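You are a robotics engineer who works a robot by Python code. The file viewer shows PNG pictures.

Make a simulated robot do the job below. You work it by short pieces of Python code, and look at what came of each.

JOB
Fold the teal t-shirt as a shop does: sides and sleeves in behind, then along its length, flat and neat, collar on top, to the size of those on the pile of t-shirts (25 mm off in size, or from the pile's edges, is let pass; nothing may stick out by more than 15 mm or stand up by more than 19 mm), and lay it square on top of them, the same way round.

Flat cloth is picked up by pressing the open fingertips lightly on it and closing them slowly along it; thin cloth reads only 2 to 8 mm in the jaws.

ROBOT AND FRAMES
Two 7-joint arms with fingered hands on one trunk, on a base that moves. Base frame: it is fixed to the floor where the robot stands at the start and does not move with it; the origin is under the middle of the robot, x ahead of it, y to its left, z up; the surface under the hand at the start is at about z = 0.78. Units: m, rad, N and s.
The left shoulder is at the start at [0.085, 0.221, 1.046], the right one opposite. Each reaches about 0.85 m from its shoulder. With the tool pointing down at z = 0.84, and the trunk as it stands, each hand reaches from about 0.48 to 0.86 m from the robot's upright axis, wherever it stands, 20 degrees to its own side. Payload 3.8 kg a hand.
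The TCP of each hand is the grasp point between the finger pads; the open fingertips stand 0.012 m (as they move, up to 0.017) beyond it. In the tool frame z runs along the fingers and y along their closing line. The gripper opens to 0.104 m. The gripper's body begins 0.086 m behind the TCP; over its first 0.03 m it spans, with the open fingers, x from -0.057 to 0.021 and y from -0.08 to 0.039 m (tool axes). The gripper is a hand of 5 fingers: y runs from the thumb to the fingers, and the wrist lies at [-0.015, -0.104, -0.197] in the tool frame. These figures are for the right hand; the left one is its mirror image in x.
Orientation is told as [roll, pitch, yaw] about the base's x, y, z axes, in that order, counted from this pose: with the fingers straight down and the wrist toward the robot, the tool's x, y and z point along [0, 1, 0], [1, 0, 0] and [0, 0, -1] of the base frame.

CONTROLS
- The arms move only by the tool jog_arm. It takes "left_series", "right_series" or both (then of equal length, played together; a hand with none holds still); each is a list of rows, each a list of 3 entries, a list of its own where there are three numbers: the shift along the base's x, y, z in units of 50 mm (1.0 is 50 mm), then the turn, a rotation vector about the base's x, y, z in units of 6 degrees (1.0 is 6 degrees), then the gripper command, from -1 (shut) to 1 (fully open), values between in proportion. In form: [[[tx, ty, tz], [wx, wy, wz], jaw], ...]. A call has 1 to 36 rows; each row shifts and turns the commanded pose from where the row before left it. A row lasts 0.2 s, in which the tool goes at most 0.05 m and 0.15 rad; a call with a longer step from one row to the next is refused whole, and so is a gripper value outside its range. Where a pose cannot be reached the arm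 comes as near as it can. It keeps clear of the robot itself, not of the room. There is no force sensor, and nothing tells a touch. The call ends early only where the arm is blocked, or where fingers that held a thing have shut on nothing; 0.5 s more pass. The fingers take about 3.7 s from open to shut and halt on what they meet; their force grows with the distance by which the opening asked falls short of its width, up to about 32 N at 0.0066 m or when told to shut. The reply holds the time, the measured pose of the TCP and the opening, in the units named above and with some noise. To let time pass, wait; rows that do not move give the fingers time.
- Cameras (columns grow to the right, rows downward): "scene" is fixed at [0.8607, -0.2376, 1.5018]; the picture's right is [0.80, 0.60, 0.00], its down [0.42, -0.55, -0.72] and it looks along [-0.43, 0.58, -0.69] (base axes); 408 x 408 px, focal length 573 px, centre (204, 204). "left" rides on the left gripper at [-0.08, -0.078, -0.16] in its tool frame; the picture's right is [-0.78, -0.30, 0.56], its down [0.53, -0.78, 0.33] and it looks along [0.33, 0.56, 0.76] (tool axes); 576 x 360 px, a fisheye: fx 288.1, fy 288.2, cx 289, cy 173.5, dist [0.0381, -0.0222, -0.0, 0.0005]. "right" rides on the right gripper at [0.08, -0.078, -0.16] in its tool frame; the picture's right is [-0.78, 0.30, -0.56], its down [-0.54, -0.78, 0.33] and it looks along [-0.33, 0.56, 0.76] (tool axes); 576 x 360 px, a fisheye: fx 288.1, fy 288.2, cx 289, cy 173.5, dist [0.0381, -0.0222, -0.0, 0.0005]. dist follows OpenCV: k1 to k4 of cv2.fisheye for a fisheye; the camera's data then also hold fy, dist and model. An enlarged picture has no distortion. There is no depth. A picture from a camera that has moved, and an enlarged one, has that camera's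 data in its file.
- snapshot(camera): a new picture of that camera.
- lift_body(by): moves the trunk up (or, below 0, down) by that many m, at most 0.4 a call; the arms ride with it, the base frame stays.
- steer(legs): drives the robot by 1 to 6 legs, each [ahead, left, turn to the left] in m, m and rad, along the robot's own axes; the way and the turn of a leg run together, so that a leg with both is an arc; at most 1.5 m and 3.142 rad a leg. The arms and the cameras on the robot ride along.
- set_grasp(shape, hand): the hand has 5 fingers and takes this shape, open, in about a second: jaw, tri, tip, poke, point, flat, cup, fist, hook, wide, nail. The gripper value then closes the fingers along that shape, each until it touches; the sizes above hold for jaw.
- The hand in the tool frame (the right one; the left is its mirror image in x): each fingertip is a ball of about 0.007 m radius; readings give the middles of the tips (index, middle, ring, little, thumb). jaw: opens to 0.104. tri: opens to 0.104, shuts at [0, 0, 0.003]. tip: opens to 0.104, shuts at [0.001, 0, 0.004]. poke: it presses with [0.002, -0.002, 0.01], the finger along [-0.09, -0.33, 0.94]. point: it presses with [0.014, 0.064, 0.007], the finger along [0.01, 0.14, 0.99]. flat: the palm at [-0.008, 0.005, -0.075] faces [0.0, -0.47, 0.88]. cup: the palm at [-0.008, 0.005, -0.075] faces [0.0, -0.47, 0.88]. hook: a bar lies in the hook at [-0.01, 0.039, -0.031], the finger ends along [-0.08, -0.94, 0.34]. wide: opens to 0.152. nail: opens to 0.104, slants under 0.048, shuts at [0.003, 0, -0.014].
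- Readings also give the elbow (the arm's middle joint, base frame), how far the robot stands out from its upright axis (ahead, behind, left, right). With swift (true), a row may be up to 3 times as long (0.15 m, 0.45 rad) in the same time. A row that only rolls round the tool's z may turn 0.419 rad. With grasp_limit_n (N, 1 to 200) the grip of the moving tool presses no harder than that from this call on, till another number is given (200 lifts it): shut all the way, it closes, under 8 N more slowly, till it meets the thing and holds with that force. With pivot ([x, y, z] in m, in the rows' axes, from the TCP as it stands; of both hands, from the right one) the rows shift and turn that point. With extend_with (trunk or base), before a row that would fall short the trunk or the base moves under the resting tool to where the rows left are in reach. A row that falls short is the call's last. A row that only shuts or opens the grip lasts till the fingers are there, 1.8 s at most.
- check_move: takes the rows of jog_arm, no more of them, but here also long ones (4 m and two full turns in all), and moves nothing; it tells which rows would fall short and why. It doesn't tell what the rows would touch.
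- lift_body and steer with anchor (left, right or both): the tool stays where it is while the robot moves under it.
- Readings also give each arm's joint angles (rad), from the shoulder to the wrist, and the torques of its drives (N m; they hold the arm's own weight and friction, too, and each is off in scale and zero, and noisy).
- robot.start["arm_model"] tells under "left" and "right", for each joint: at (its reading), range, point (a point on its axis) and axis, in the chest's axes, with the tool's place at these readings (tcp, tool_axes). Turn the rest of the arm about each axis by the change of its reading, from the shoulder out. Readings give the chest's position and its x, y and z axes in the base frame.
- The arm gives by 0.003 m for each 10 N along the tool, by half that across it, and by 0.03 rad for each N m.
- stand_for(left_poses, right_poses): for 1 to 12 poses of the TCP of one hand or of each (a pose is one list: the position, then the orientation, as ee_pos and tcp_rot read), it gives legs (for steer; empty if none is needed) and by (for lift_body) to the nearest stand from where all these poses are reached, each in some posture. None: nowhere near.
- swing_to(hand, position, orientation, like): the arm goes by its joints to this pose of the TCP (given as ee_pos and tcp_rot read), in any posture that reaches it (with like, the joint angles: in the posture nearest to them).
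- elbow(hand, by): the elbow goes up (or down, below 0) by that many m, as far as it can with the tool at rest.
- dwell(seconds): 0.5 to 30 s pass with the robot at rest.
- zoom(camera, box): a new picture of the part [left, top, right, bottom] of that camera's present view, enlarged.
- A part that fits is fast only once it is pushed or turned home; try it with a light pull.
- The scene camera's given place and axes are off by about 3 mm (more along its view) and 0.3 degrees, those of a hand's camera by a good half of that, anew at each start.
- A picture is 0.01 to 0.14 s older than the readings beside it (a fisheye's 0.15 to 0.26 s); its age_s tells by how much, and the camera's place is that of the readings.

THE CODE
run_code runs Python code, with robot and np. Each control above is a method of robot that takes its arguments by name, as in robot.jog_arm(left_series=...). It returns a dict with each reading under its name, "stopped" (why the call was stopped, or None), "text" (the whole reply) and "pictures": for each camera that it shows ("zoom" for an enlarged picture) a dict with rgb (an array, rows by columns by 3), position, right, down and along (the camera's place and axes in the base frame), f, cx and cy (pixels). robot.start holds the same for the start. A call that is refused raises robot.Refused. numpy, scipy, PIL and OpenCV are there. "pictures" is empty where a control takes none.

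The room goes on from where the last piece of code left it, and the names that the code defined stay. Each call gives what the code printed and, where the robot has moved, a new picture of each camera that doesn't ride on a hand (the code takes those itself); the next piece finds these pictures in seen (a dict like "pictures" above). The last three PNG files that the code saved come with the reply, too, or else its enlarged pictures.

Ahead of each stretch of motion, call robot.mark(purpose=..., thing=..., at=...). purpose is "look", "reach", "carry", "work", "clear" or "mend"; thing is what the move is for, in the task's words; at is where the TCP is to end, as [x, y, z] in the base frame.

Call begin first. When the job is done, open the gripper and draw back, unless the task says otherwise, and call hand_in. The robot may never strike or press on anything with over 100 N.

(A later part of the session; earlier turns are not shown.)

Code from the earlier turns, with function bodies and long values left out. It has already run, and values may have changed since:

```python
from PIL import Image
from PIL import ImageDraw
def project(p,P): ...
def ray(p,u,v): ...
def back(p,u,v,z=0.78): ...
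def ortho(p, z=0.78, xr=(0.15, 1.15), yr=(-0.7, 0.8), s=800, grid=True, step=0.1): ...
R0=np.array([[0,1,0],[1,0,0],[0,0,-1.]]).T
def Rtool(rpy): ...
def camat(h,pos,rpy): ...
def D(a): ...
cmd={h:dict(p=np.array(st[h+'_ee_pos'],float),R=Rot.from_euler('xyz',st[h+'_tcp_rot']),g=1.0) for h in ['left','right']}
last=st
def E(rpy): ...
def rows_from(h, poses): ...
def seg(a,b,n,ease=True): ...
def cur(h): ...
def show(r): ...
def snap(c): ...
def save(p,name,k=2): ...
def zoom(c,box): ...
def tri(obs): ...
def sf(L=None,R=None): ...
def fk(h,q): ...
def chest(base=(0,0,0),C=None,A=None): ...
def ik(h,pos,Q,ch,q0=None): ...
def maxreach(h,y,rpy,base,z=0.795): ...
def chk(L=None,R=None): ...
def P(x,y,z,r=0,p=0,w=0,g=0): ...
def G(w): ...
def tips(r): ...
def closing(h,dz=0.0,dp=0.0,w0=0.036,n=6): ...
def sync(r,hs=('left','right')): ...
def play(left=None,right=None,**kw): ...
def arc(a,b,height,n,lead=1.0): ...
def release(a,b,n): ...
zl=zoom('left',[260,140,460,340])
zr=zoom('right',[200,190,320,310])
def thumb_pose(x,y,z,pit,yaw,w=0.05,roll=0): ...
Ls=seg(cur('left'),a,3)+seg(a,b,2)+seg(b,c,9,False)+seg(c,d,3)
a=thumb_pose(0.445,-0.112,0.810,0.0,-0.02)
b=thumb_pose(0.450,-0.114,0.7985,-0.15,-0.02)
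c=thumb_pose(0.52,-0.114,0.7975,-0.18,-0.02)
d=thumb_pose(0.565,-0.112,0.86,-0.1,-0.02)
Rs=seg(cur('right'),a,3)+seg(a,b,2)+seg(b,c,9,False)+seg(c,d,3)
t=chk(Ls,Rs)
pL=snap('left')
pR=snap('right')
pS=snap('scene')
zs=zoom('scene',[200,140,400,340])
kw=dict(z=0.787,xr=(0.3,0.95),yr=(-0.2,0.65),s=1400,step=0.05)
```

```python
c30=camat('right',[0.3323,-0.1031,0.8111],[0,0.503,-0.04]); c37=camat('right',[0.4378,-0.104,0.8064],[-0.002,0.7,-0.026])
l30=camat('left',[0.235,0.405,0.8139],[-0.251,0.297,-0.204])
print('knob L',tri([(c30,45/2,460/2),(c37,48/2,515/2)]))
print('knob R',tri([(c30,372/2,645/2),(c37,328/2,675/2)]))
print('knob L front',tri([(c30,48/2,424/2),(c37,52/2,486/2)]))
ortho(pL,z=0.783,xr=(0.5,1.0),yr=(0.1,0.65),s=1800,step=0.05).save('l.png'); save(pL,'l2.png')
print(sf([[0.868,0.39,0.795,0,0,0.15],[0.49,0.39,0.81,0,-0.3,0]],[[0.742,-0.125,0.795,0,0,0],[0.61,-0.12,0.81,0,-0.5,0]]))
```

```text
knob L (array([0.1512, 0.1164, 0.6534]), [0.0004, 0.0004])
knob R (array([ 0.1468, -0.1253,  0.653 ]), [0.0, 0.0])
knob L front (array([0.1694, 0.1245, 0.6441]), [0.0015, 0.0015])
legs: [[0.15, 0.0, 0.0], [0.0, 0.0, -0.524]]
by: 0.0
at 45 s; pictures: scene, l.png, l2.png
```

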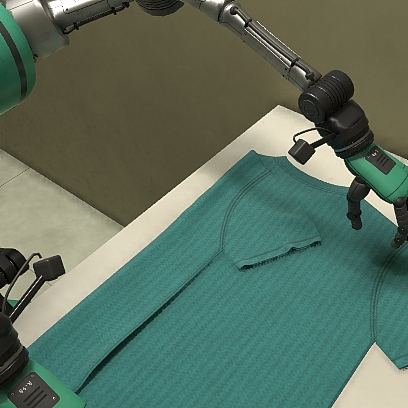

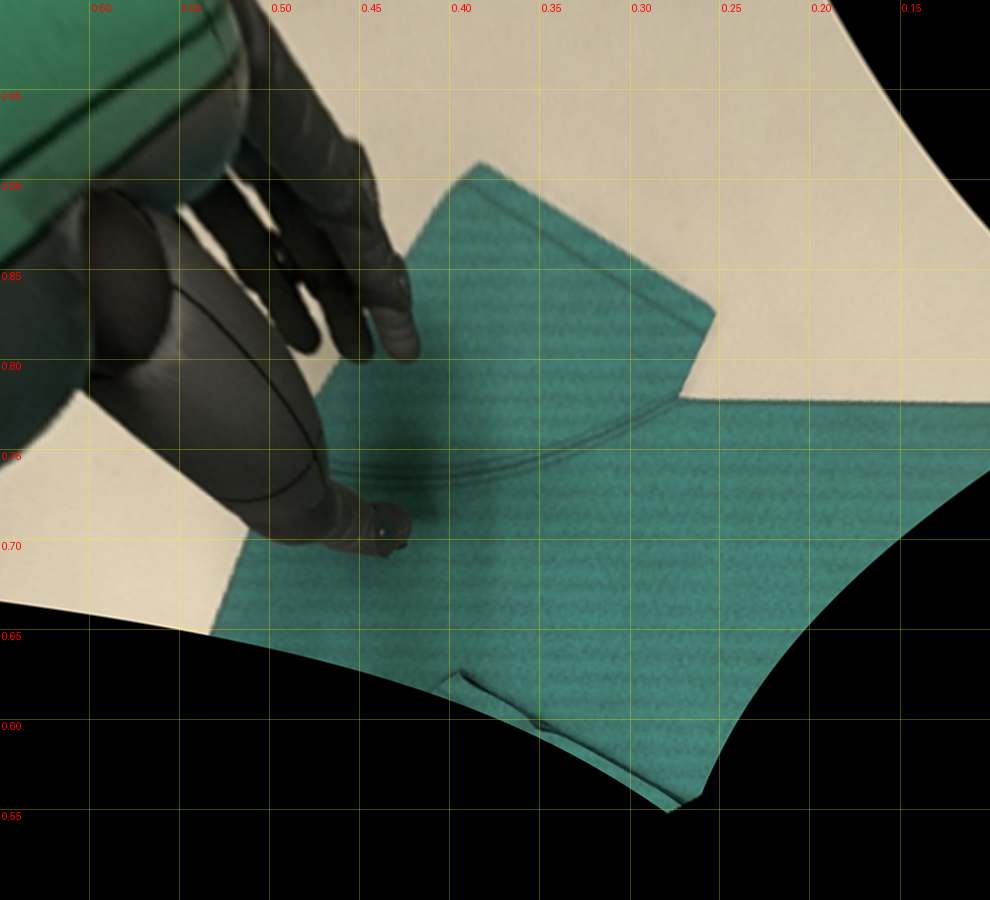

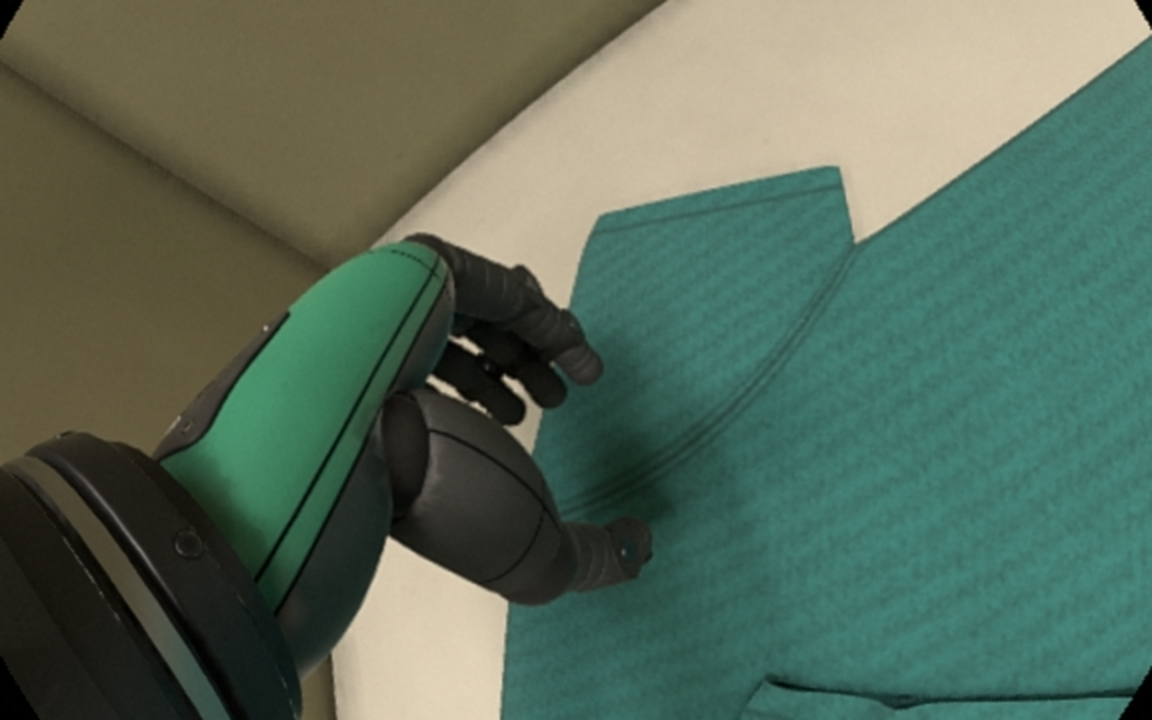

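```python
def tf(poses,hyp):
    b=last['robot x, y, heading']; Rz=E([0,0,b[2]-hyp[2]])
    return [(Rz.apply(p-np.array([hyp[0],hyp[1],0]))+np.array([b[0],b[1],0]),Rz*R,g) for p,R,g in poses]
def chkat(hyp,L=None,R=None): return chk(tf(L,hyp) if L else None,tf(R,hyp) if R else None)
Lg=P(0.861,0.371,0.7915,0,-0.05,0.18,G(0.052)); Rg=P(0.739,-0.122,0.7915,0,-0.05,-0.02,G(0.045))
for hyp in [(0.09,0,0),(0.10,0.0,0),(0.11,0,0),(0.10,0.03,0)]:
  for roll,pit in [(0,-0.5),(-0.25,-0.5)]:
    Le=P(0.485,0.375,0.812,roll,pit,-0.15,-1); Re=P(0.611,-0.122,0.81,0,-0.65,0,-1)
    Ls=[Lg]+arc(Lg,Le,0.13,8,0.7)+[P(0.49,0.385,0.81,roll,0.15,-0.1),P(0.39,0.385,0.81,roll,0.15,-0.1),P(0.38,0.385,0.87,roll,0.15,-0.1)]
    Rs=[Rg]+arc(Rg,Re,0.035,8,0.7)+[P(0.60,-0.12,0.81,0,0.15,0),P(0.51,-0.12,0.81,0,0.15,0),P(0.51,-0.12,0.87,0,0.15,0)]
    print(hyp,roll,pit,chkat(hyp,Ls,Rs))
```

```text
(0.09, 0, 0) 0 -0.5 left hand would fall short: row 11, 12 (row 11: joint 4 at its end (1 is at the shoulder); short by 0.021 m and 0.0 rad; the last pose is in reach with the trunk moved by -0.1 m; with extend_with the robot looks for a place from which the rows are in reach) | right hand would fall short: row 8, 9, 10 (row 8: joint 3, 5 at its end (1 is at the shoulder); short by 0.016 m and 0.07 rad; another posture of the arm reache
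(0.09, 0, 0) -0.25 -0.5 right hand would fall short: row 8, 9, 10 (row 8: joint 3, 5 at its end (1 is at the shoulder); short by 0.016 m and 0.07 rad; another posture of the arm reaches the last pose; with extend_with the robot looks for a place from which the rows are in reach)
(0.1, 0.0, 0) 0 -0.5 left hand would fall short: row 8, 11, 12 (row 8: joint 4 at its end (1 is at the shoulder); short by 0.028 m and 0.035 rad; the last pose is in reach with the trunk moved by -0.1 m; with extend_with the robot looks for a place from which the rows are in reach) | right hand would fall short: row 8, 9, 10 (row 8: joint 3, 5 at its end (1 is at the shoulder); short by 0.016 m and 0.07 rad; another posture of the arm re
(0.1, 0.0, 0) -0.25 -0.5 right hand would fall short: row 8, 9, 10 (row 8: joint 3, 5 at its end (1 is at the shoulder); short by 0.016 m and 0.07 rad; another posture of the arm reaches the last pose; with extend_with the robot looks for a place from which the rows are in reach)
(0.11, 0, 0) 0 -0.5 left hand would fall short: row 8, 9, 10, 11, 12 (row 8: joint 4 at its end (1 is at the shoulder); short by 0.053 m and 0.07 rad; the last pose is in reach with the trunk moved by -0.1 m; with extend_with the robot looks for a place from which the rows are in reach) | right hand would fall short: row 8, 9, 10 (row 8: joint 3, 5 at its end (1 is at the shoulder); short by 0.017 m and 0.087 rad; another posture of the
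(0.11, 0, 0) -0.25 -0.5 right hand would fall short: row 8, 9, 10 (row 8: joint 3, 5 at its end (1 is at the shoulder); short by 0.017 m and 0.087 rad; another posture of the arm reaches the last pose; with extend_with the robot looks for a place from which the rows are in reach)
(0.1, 0.03, 0) 0 -0.5 left hand would fall short: row 7, 8, 9, 10, 11, 12 (row 7: joint 4 at its end (1 is at the shoulder); short by 0.022 m and 0.017 rad; the last pose is in reach with the trunk moved by 0.15 m; with extend_with the robot looks for a place from which the rows are in reach) | right hand would fall short: row 7, 8, 9, 10 (row 7: joint 5 at its end (1 is at the shoulder); short by 0.019 m and 0.07 rad; another posture of 
(0.1, 0.03, 0) -0.25 -0.5 left hand would fall short: row 12 (row 12: joint 4 at its end (1 is at the shoulder); short by 0.061 m and 0.0 rad; the last pose is in reach with the trunk moved by 0.05 m; with extend_with the robot looks for a place from which the rows are in reach) | right hand would fall short: row 7, 8, 9, 10 (row 7: joint 5 at its end (1 is at the shoulder); short by 0.019 m and 0.07 rad; another posture of the arm reaches th
at 45 s; pictures: scene
```

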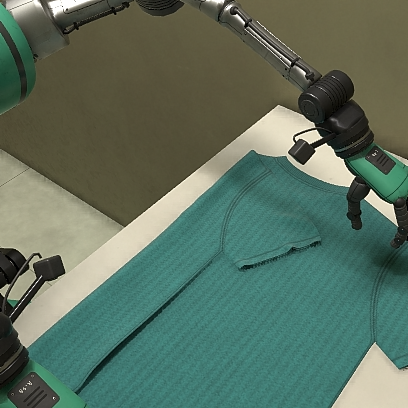

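```python
print(last['left_joint angles'],last['right_joint angles'])
hyp=(0.09,0,0)
for roll,pit,yaw in [(0,-0.35,0),(0,-0.45,0),(0.2,-0.55,0),(0.25,-0.65,0),(0,-0.55,0.2)]:
    Re=P(0.611,-0.122,0.81,roll,pit,yaw,-1)
    Rs=[Rg]+arc(Rg,Re,0.035,8,0.7)+[P(0.60,-0.12,0.81,0,0.15,0),P(0.51,-0.12,0.81,0,0.15,0),P(0.51,-0.12,0.87,0,0.15,0)]
    print(hyp,roll,pit,yaw,chkat(hyp,None,Rs))
```

```text
[-0.709, 2.3, 0.59, 1.255, 1.948, -0.508, 0.244] [1.838, 0.806, -1.552, 1.946, -2.265, 1.307, -1.892]
(0.09, 0, 0) 0 -0.35 0 every row is in reach
(0.09, 0, 0) 0 -0.45 0 every row is in reach
(0.09, 0, 0) 0.2 -0.55 0 right hand would fall short: row 7, 8, 9, 10 (row 7: joint 5 at its end (1 is at the shoulder); short by 0.011 m and 0.035 rad; another posture of the arm reaches the last pose; with extend_with the robot looks for a place from which the rows are in reach)
(0.09, 0, 0) 0.25 -0.65 0 right hand would fall short: row 6, 7, 8, 9, 10 (row 6: joint 5 at its end (1 is at the shoulder); short by 0.004 m and 0.017 rad; another posture of the arm reaches the last pose; with extend_with the robot looks for a place from which the rows are in reach)
(0.09, 0, 0) 0 -0.55 0.2 right hand would fall short: row 7, 8, 9, 10 (row 7: joint 5 at its end (1 is at the shoulder); short by 0.007 m and 0.017 rad; another posture of the arm reaches the last pose; with extend_with the robot looks for a place from which the rows are in reach)
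at 45 s; pictures: scene
```

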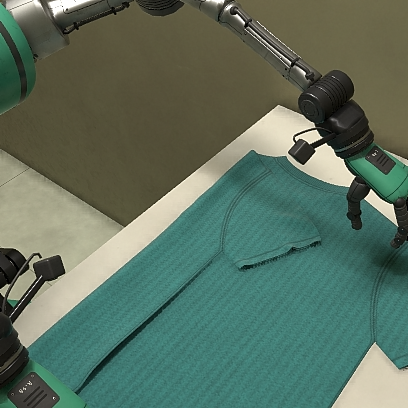

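```python
def drive(legs,**kw):
    global last
    r=robot.steer(legs=legs,**kw); last=r; sync(r); show(r); return r
robot.mark(purpose='reach',thing='far sleeve and hem corner of the teal t-shirt',at=[0.861,0.371,0.792])
r=drive([[0.095,0,0]])
Lh=P(0.861,0.371,0.815,0,-0.03,0.18,G(0.054)); Rh=P(0.739,-0.122,0.815,0,-0.03,-0.02,G(0.046))
r=play(left=seg(cur('left'),Lh,5),right=seg(cur('right'),Rh,5)); tips(r)
pL=snap('left'); pR=snap('right')
def mark_tips(im,r,h,xr,yr,s):
    d=ImageDraw.Draw(im); R=Rtool(r[h+'_tcp_rot'])
    for t in r[h+'_fingertips']:
        q=np.array(r[h+'_ee_pos'])+R@np.array(t); c=((yr[1]-q[1])*s,(xr[1]-q[0])*s)
        d.ellipse([c[0]-.007*s,c[1]-.007*s,c[0]+.007*s,c[1]+.007*s],outline=(255,0,0))
    return im
def local(h,p,z=0.783,half=0.12,s=3500):
    c=last[h+'_ee_pos']; xr=(c[0]-half,c[0]+half); yr=(c[1]-half,c[1]+half)
    return mark_tips(ortho(p,z=z,xr=xr,yr=yr,s=s,step=0.02),last,h,xr,yr,s)
local('left',pL).save('l.png'); local('right',pR).save('r.png')
```

```text
t 46.9 stopped None
left [0.8077, 0.3969, 0.8642] [0.0, -0.103, -0.003] w 0.0476 elb [0.3661, 0.428, 1.1409] cmd [0.8077 0.3969 0.8642]
right [0.693, -0.1134, 0.8649] [0.002, -0.097, -0.019] w 0.049 elb [0.4041, -0.4119, 1.0458] cmd [ 0.693  -0.1134  0.8649]
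base [0.0947, -0.001, -0.003] chest [0.1432, 0.0001, 1.0556] [-0.136, 0.321]
t 48.5 stopped None
left [0.8599, 0.3712, 0.8154] [0.002, -0.031, 0.178] w 0.053 elb [0.4312, 0.3652, 1.0969] cmd [0.861 0.371 0.815]
right [0.7377, -0.1222, 0.8151] [0.0, -0.033, -0.017] w 0.0452 elb [0.4192, -0.3909, 1.028] cmd [ 0.739 -0.122  0.815]
base [0.0944, -0.001, -0.003] chest [0.1418, 0.0002, 1.056] [-0.136, 0.321]
left tips [[-0.0063, 0.0329, 0.004], [0.0114, 0.0342, 0.004], [0.0271, 0.034, -0.0008], [0.0432, 0.0355, -0.0121], [0.0001, -0.0356, 0.0031]] tq [16.58, 1.92, 4.02, -4.36, -0.08, 0.75, 0.04]
right tips [[0.0058, 0.0298, 0.0035], [-0.0104, 0.0299, 0.0045], [-0.0282, 0.0311, 0.0007], [-0.0429, 0.0329, -0.0124], [-0.0001, -0.0311, 0.0028]] tq [16.19, -0.12, 8.99, 1.34, -0.74, -0.47, 0.04]
at 48 s; pictures: scene, l.png, r.png
```

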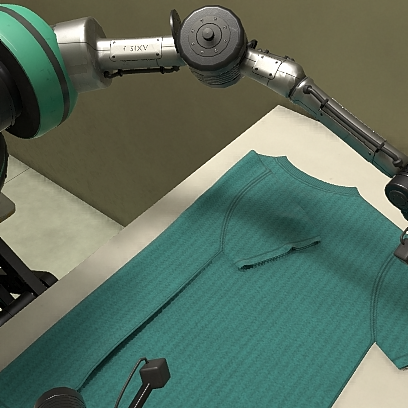

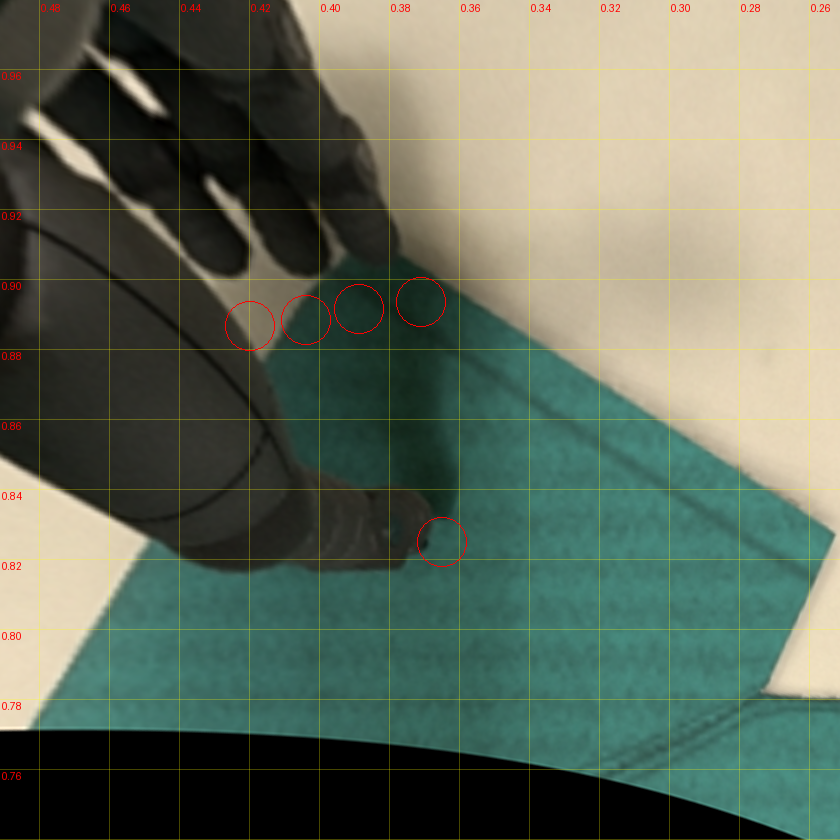

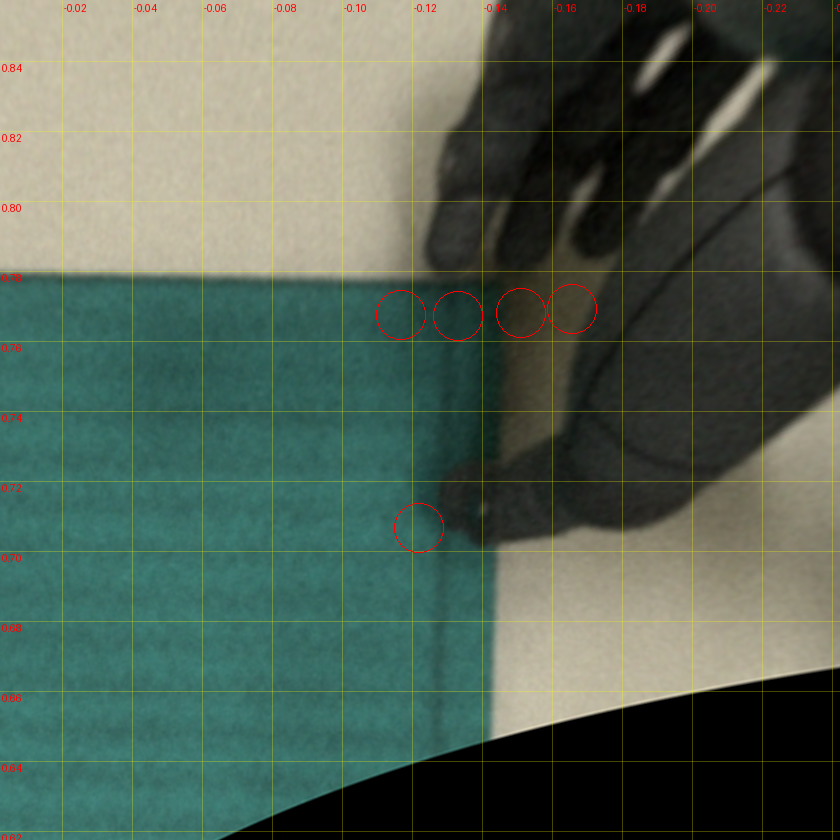

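```python
Lg=P(0.861,0.371,0.792,0,-0.05,0.18,G(0.054)); Rg=P(0.739,-0.122,0.792,0,-0.045,-0.02,G(0.046))
r=play(left=seg(cur('left'),Lg,4),right=seg(cur('right'),Rg,4)); tips(r)
zl=zoom('left',[250,150,400,300]); save(zl,'l.png',1)
zr=zoom('right',[180,150,330,300]); save(zr,'r.png',1)
```

```text
t 49.8 stopped None
left [0.86, 0.3712, 0.7926] [0.003, -0.051, 0.178] w 0.0532 elb [0.4332, 0.3651, 1.0892] cmd [0.861 0.371 0.792]
right [0.7378, -0.1217, 0.7946] [-0.002, -0.045, -0.017] w 0.0448 elb [0.419, -0.39, 1.0191] cmd [ 0.739 -0.122  0.792]
base [0.0944, -0.001, -0.003] chest [0.1414, 0.0002, 1.0561] [-0.136, 0.321]
left tips [[-0.0063, 0.0329, 0.004], [0.0114, 0.0342, 0.004], [0.0271, 0.034, -0.0008], [0.0432, 0.0355, -0.0121], [0.0001, -0.0356, 0.0031]] tq [16.2, 1.57, 3.79, -3.65, -0.2, 0.79, 0.02]
right tips [[0.0058, 0.0298, 0.0035], [-0.0104, 0.0299, 0.0045], [-0.0282, 0.0311, 0.0007], [-0.0429, 0.0329, -0.0124], [-0.0001, -0.0311, 0.0028]] tq [14.63, -0.58, 7.66, 0.86, -0.4, -0.24, -0.09]
at 50 s; pictures: scene, l.png, r.png
```

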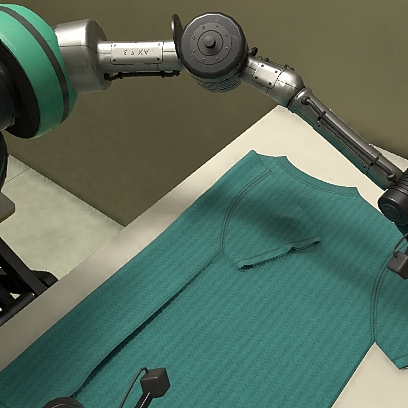

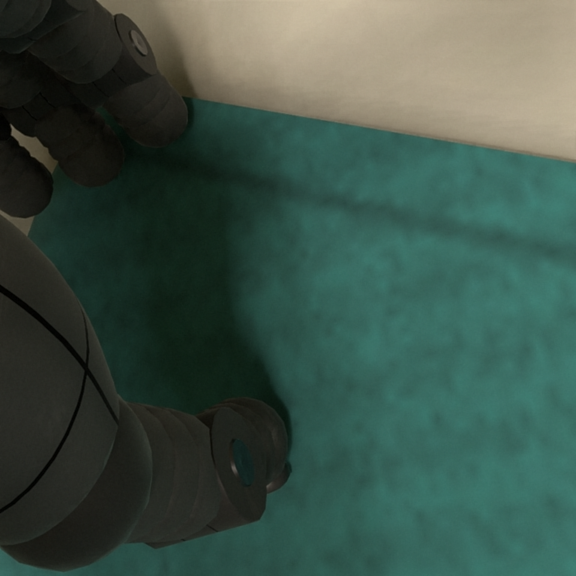

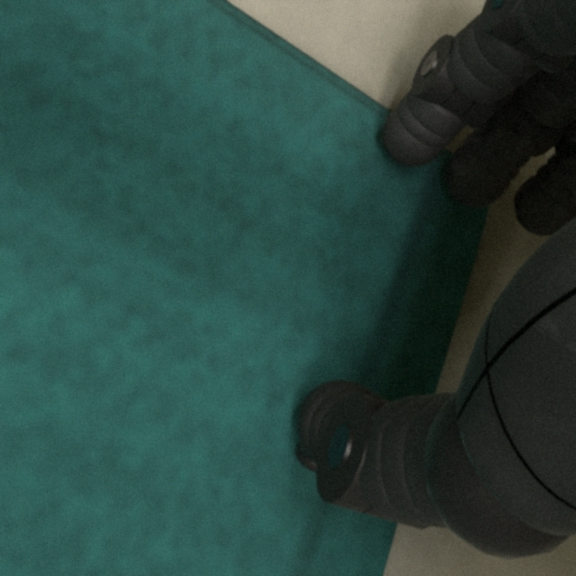

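```python
def pinch(pose,w0,n=9,shift=-1.0,wend=0.016):
    # shift -1: thumb stays put, +1: fingers stay put, 0: middle stays
    p,R,g=pose; y=R.as_matrix()@R0[:,1]; y[2]=0; y/=np.linalg.norm(y); out=[]
    for w in np.linspace(w0,wend,n+1)[1:]: out.append((p+shift*y*(w0-w)/2,R,G(w)))
    out.append((out[-1][0],R,-1))
    return out
Lg=P(0.861,0.371,0.7905,0,-0.05,0.18); Rg=P(0.739,-0.122,0.7925,0,-0.045,-0.02)
r=play(left=pinch(Lg,0.054,8),right=pinch(Rg,0.046,8)); tips(r)
zl=zoom('left',[250,150,400,300]); save(zl,'l.png',1)
zr=zoom('right',[180,150,330,300]); save(zr,'r.png',1)
```

```text
time_s: 53.5
left_ee_pos: [0.8417, 0.3677, 0.7909]
left_tcp_rot: [0.002, -0.05, 0.18]
left_grip_width: 0.0
left_shape: jaw
left_fingertips: [[-0.0085, 0.0028, 0.0044], [0.0113, 0.0011, 0.0039], [0.0277, -0.0009, -0.0002], [0.0418, 0.0019, -0.0123], [0.0004, 0.0024, 0.0023]]
left_joint angles: [-0.953, 2.524, 0.602, 1.045, 1.836, -0.487, 0.613]
left_joint torques: [16.29, 2.19, 4.26, -3.93, -0.23, 0.66, 0.02]
left_elbow: [0.422, 0.376, 1.108]
right_ee_pos: [0.7238, -0.1215, 0.7952]
right_tcp_rot: [-0.004, -0.045, -0.017]
right_grip_width: 0.0
right_shape: jaw
right_fingertips: [[0.0068, 0.0036, 0.005], [-0.0111, 0.0018, 0.0053], [-0.0278, 0.0003, 0.0007], [-0.0415, 0.0017, -0.0122], [-0.0013, 0.0105, -0.002]]
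right_joint angles: [1.731, 0.74, -1.602, 1.756, -2.307, 1.171, -1.944]
right_joint torques: [15.45, -0.46, 8.56, 1.33, -0.58, -0.44, 0.02]
right_elbow: [0.414, -0.3969, 1.02]
left joints allow a turn about the tool's z of: [0.524, -0.524]
right joints allow a turn about the tool's z of: [2.269, -0.698]
trunk travel left (down, up): [-0.136, 0.32]
robot x, y, heading: [0.0944, -0.001, -0.003]
stands out: [0.79, 0.36, 0.44, 0.46]
chest position: [0.142, 0.0001, 1.0559]
chest axes: [[0.9644, -0.0009, -0.2646], [0.001, 1.0, 0.0], [0.2646, -0.0003, 0.9644]]
stopped in row 9 (right hand): the held thing left the tool; the commanded pose is now the measured one
t 53.5 stopped stopped in row 9 (right hand): the held thing left the tool; the commanded pose is now the measured one
left [0.8417, 0.3677, 0.7909] [0.002, -0.05, 0.18] w 0.0 elb [0.422, 0.376, 1.108] cmd [0.8423 0.3676 0.7905]
right [0.7238, -0.1215, 0.7952] [-0.004, -0.045, -0.017] w 0.0 elb [0.414, -0.3969, 1.02] cmd [ 0.724  -0.1217  0.7925]
base [0.0944, -0.001, -0.003] chest [0.142, 0.0001, 1.0559] [-0.136, 0.32]
left tips [[-0.0085, 0.0028, 0.0044], [0.0113, 0.0011, 0.0039], [0.0277, -0.0009, -0.0002], [0.0418, 0.0019, -0.0123], [0.0004, 0.0024, 0.0023]] tq [16.29, 2.19, 4.26, -3.93, -0.23, 0.66, 0.02]
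right tips [[0.0068, 0.0036, 0.005], [-0.0111, 0.0018, 0.0053], [-0.0278, 0.0003, 0.0007], [-0.0415, 0.0017, -0.0122], [-0.0013, 0.0105, -0.002]] tq [15.45, -0.46, 8.56, 1.33, -0.58, -0.44, 0.02]
at 54 s; pictures: scene, l.png, r.png
```

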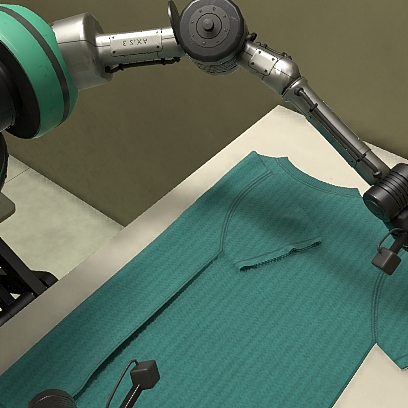

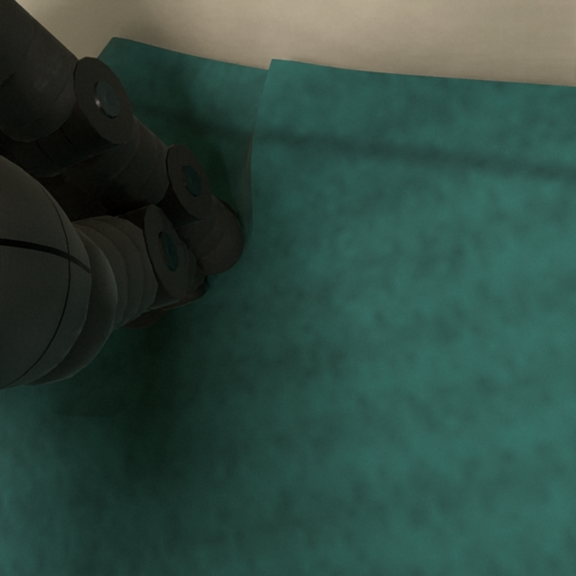

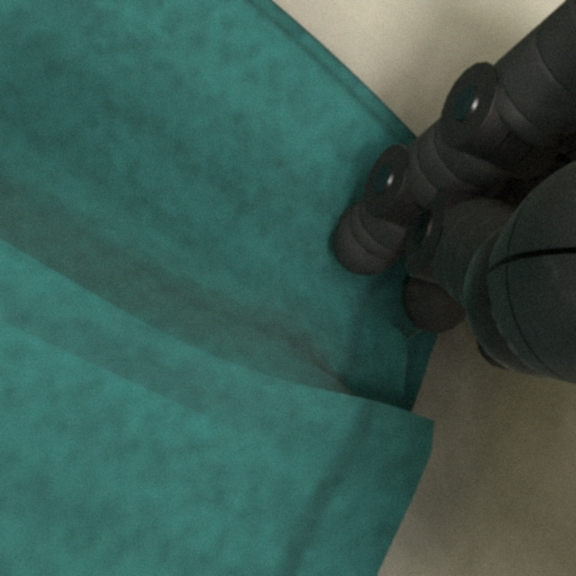

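```python
pL=snap('left'); pR=snap('right'); pS=snap('scene')
local('left',pL).save('l.png'); local('right',pR).save('r.png')
kw=dict(z=0.787,xr=(0.3,0.95),yr=(-0.2,0.65),s=1400,step=0.05)
ortho(pS,**kw).save('so.png')
```

```text
at 56 s; pictures: l.png, r.png, so.png
```

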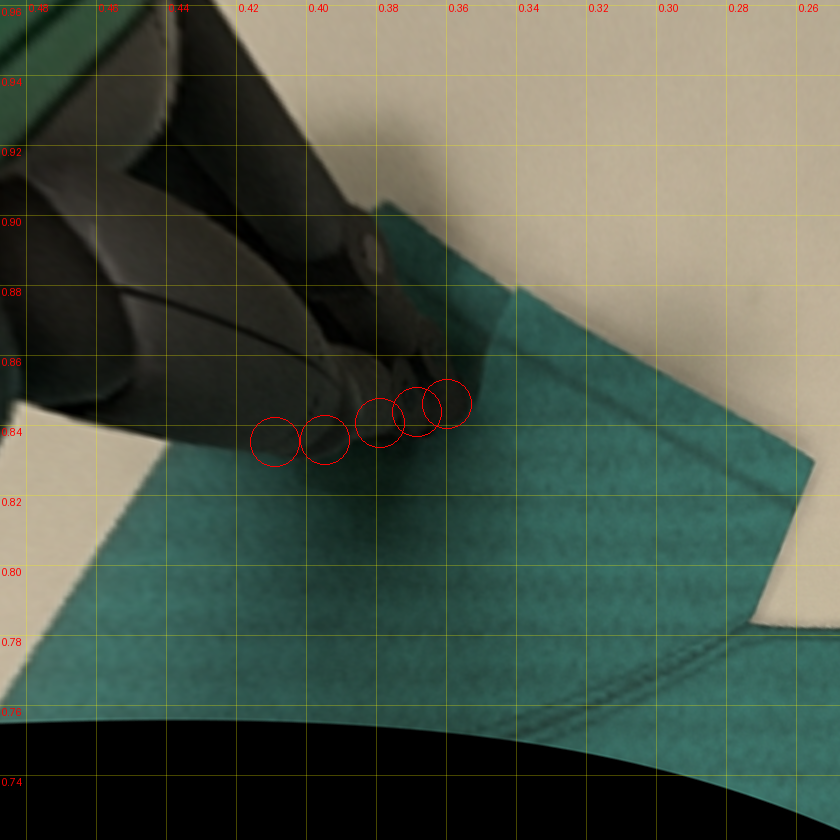

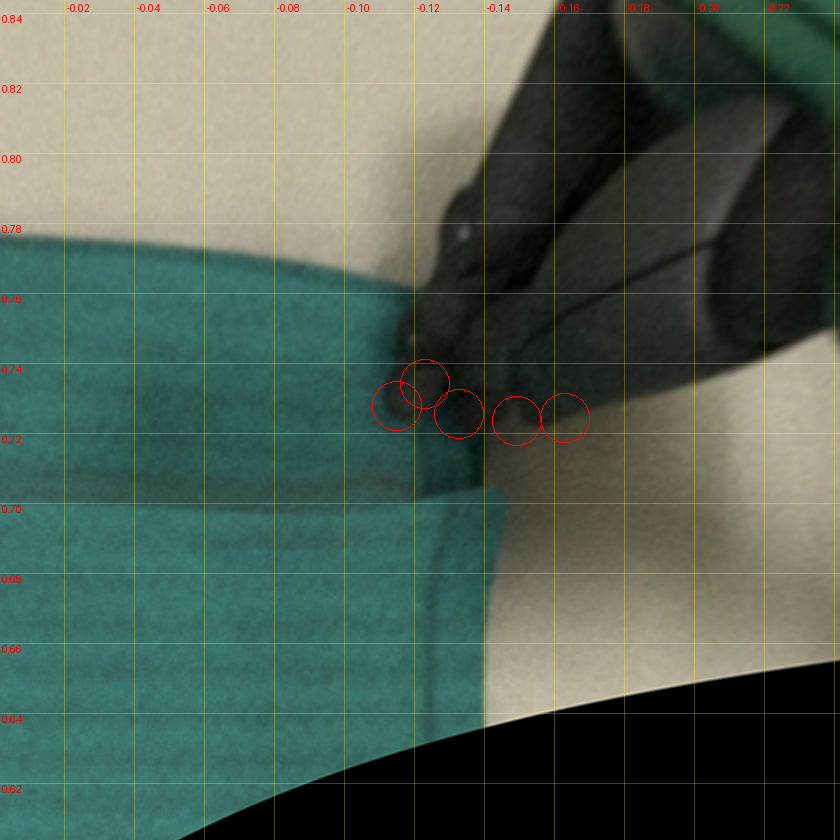

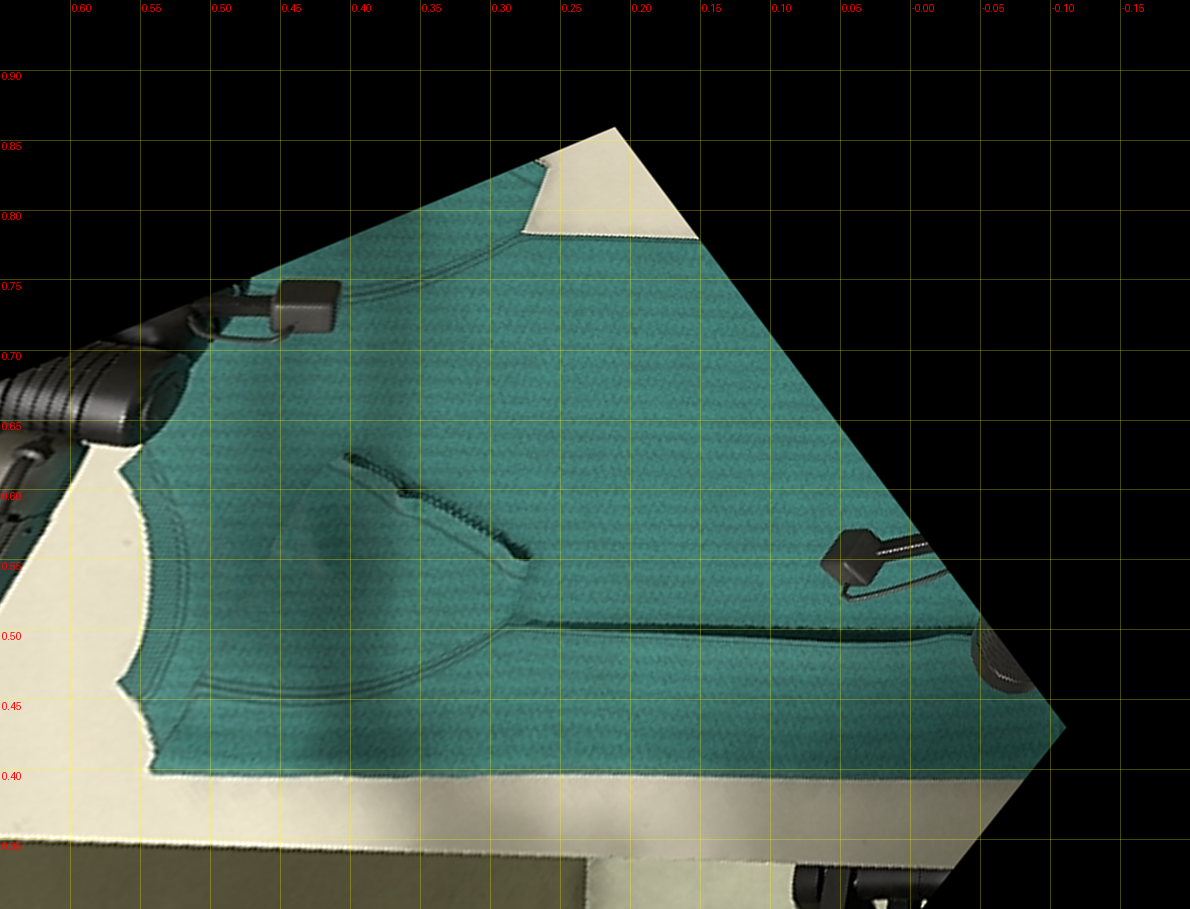

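```python
robot.mark(purpose='mend',thing='far sleeve and hem corner of the teal t-shirt (missed pinches)',at=[0.850,0.368,0.79])
def reopen(h,b,w,lift=0.015,n=9):
    p,R,g=cur(h); a=(p+np.array([0,0,lift]),R,G(0.014))
    s=seg((p,R,G(0.005)),a,2,False)+seg(a,(b[0],b[1],G(w)),n,False)
    return s
cmd['left']['g']=cmd['right']['g']=-1
r=play(left=reopen('left',P(0.850,0.368,0.807,0,-0.015,0.18),0.07),right=reopen('right',P(0.728,-0.120,0.812,0,-0.035,-0.02),0.06)); tips(r)
pL=snap('left'); pR=snap('right')
local('left',pL).save('l.png'); local('right',pR).save('r.png')
zr=zoom('right',[150,120,350,320]); save(zr,'r2.png',1)
```

```text
t 59.3 stopped None
left [0.8493, 0.3688, 0.8067] [0.002, -0.017, 0.178] w 0.0712 elb [0.4262, 0.3711, 1.102] cmd [0.85  0.368 0.807]
right [0.7281, -0.1195, 0.8119] [0.005, -0.038, -0.017] w 0.0588 elb [0.4159, -0.3949, 1.026] cmd [ 0.728 -0.12   0.812]
base [0.0944, -0.001, -0.003] chest [0.1421, 0.0002, 1.0559] [-0.136, 0.32]
left tips [[-0.006, 0.0414, 0.0033], [0.0116, 0.0423, 0.0044], [0.0284, 0.0421, -0.0005], [0.0426, 0.0441, -0.0131], [-0.0004, -0.0423, 0.0038]] tq [16.8, 1.84, 4.56, -3.79, -0.15, 0.74, -0.01]
right tips [[0.0063, 0.0374, 0.0039], [-0.011, 0.0363, 0.004], [-0.0289, 0.0367, 0.0], [-0.0423, 0.0399, -0.0119], [-0.0006, -0.0384, 0.0031]] tq [16.33, -0.47, 9.0, 1.22, -0.7, -0.45, 0.01]
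at 59 s; pictures: scene, l.png, r.png, r2.png
```

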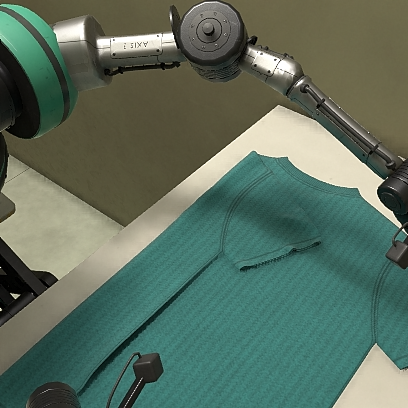

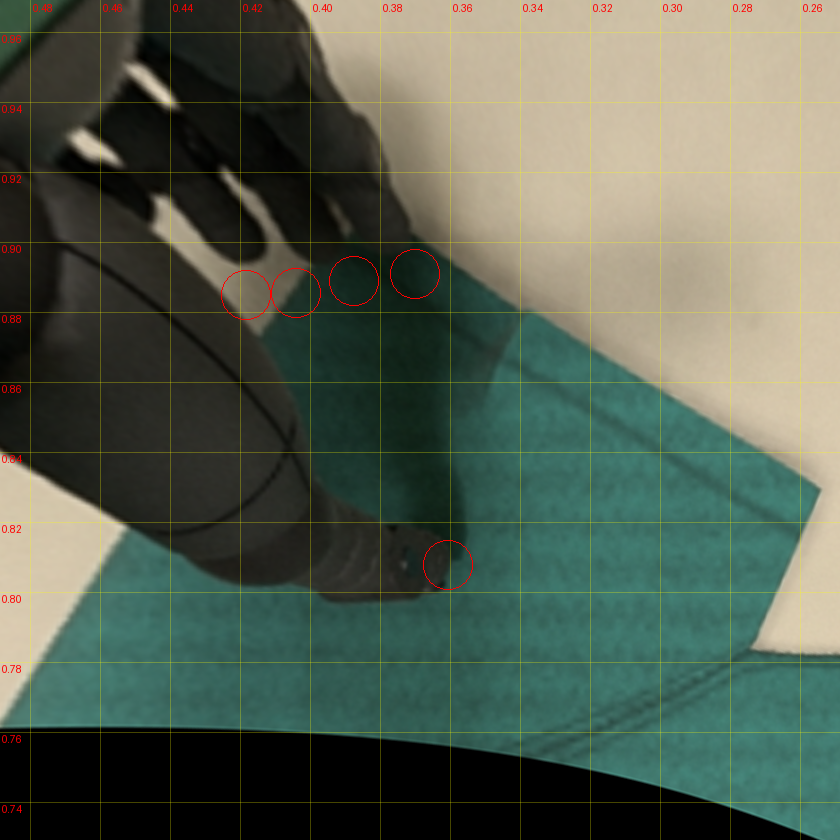

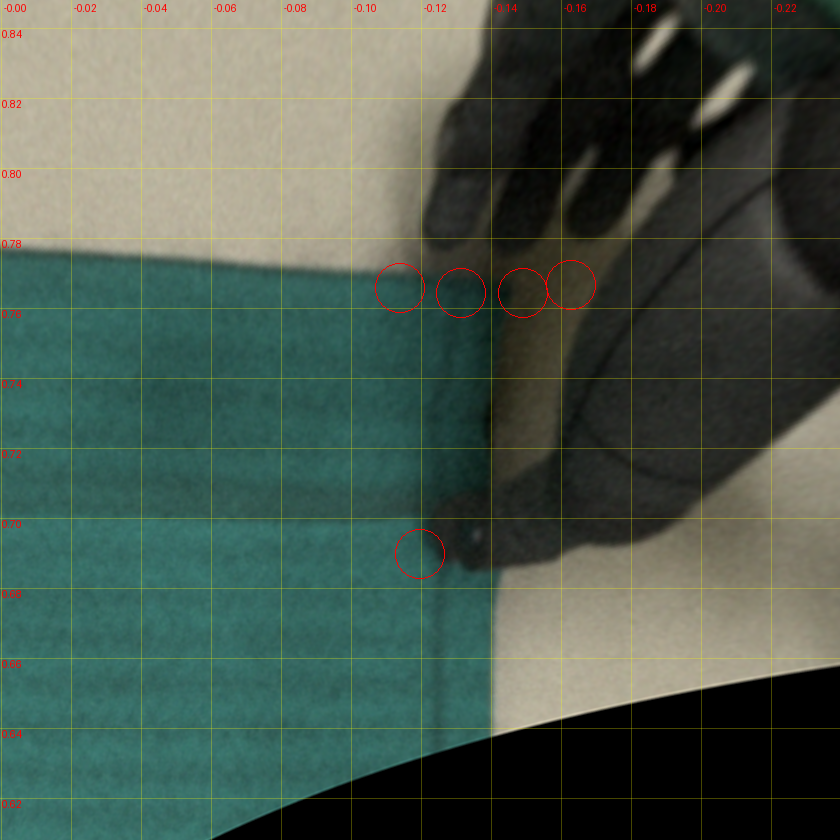

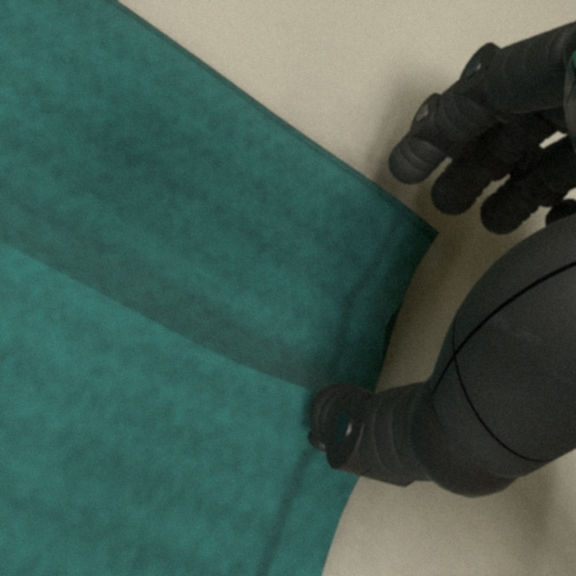

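```python
Lg=P(0.849,0.368,0.7888,0,-0.015,0.18,G(0.07)); Rg=P(0.718,-0.119,0.793,0,-0.04,-0.02,G(0.06))
r=play(left=seg(cur('left'),Lg,3),right=seg(cur('right'),Rg,3)); tips(r)
r=play(left=pinch(Lg,0.07,10,0,0.028)[:-1],right=pinch(Rg,0.06,10,0,0.026)[:-1]); tips(r)
zl=zoom('left',[250,150,400,300]); save(zl,'l.png',1)
zr=zoom('right',[180,150,330,300]); save(zr,'r.png',1)
```

```text
t 60.4 stopped None
left [0.8486, 0.3685, 0.7906] [0.002, -0.017, 0.18] w 0.0712 elb [0.4289, 0.369, 1.0941] cmd [0.849  0.368  0.7888]
right [0.7171, -0.1183, 0.7942] [0.005, -0.038, -0.017] w 0.0582 elb [0.4132, -0.3981, 1.0181] cmd [ 0.718 -0.119  0.793]
base [0.0944, -0.001, -0.003] chest [0.1414, -0.0, 1.0561] [-0.136, 0.32]
left tips [[-0.006, 0.0414, 0.0033], [0.0116, 0.0423, 0.0044], [0.0284, 0.0421, -0.0005], [0.0426, 0.0441, -0.0131], [0.001, -0.0438, 0.0028]] tq [14.34, 2.56, 3.8, -3.42, -0.06, 0.51, -0.04]
right tips [[0.0063, 0.0374, 0.0039], [-0.011, 0.0363, 0.004], [-0.0289, 0.0367, 0.0], [-0.0423, 0.0399, -0.0119], [-0.0004, -0.0371, 0.0029]] tq [14.92, -0.92, 7.82, 1.21, -0.31, -0.22, -0.07]
t 66.0 stopped None
left [0.8484, 0.3682, 0.7892] [0.002, -0.017, 0.178] w 0.0192 elb [0.4289, 0.3701, 1.0941] cmd [0.849  0.368  0.7888]
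right [0.7174, -0.1185, 0.793] [0.005, -0.038, -0.017] w 0.0204 elb [0.4132, -0.3981, 1.0181] cmd [ 0.718 -0.119  0.793]
base [0.0944, -0.001, -0.003] chest [0.1418, 0.0001, 1.0559] [-0.136, 0.32]
left tips [[-0.0057, 0.0148, 0.0023], [0.0112, 0.0153, 0.0033], [0.0277, 0.0144, 0.0001], [0.0426, 0.0172, -0.0117], [-0.0023, -0.0016, -0.002]] tq [16.13, 1.49, 4.07, -3.69, -0.15, 0.72, 0.02]
right tips [[0.0068, 0.0133, 0.0029], [-0.0116, 0.0162, 0.0022], [-0.0282, 0.014, -0.0006], [-0.0428, 0.0166, -0.012], [0.0013, -0.0072, -0.0005]] tq [15.71, 0.02, 8.77, 1.47, -0.73, -0.42, 0.03]
at 66 s; pictures: scene, l.png, r.png
```

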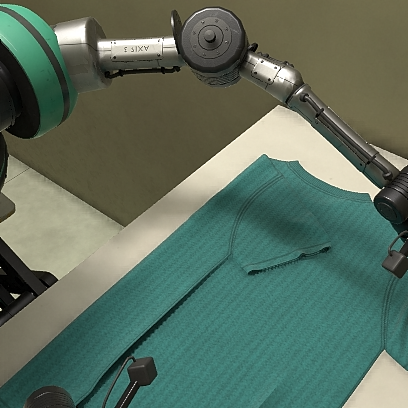

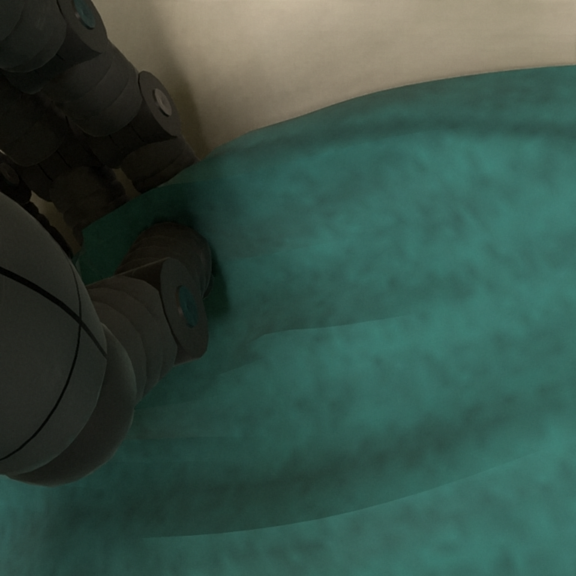

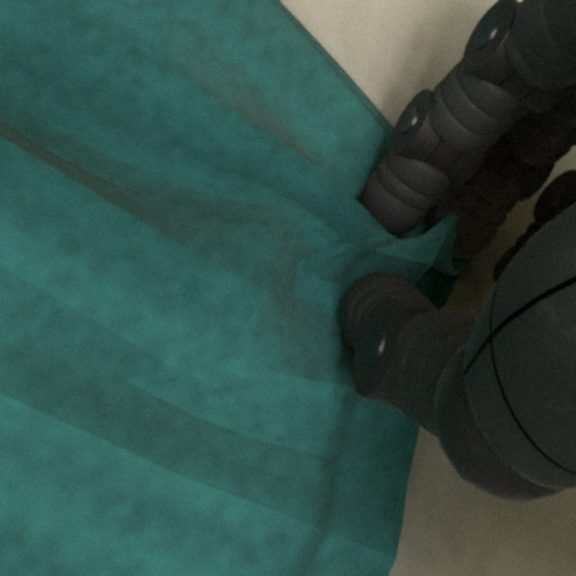

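```python
zl=zoom('left',[255,170,345,260]); a=np.clip((zl['rgb']/255.)**0.6*255,0,255).astype(np.uint8); Image.fromarray(a).resize((1000,1000)).save('l.png')
zr=zoom('right',[245,175,325,255]); a=np.clip((zr['rgb']/255.)**0.6*255,0,255).astype(np.uint8); Image.fromarray(a).resize((1000,1000)).save('r.png')
pL=snap('left'); pR=snap('right'); pS=snap('scene')
ortho(pS,**kw).save('so.png')
```

```text
at 67 s; pictures: l.png, r.png, so.png
```

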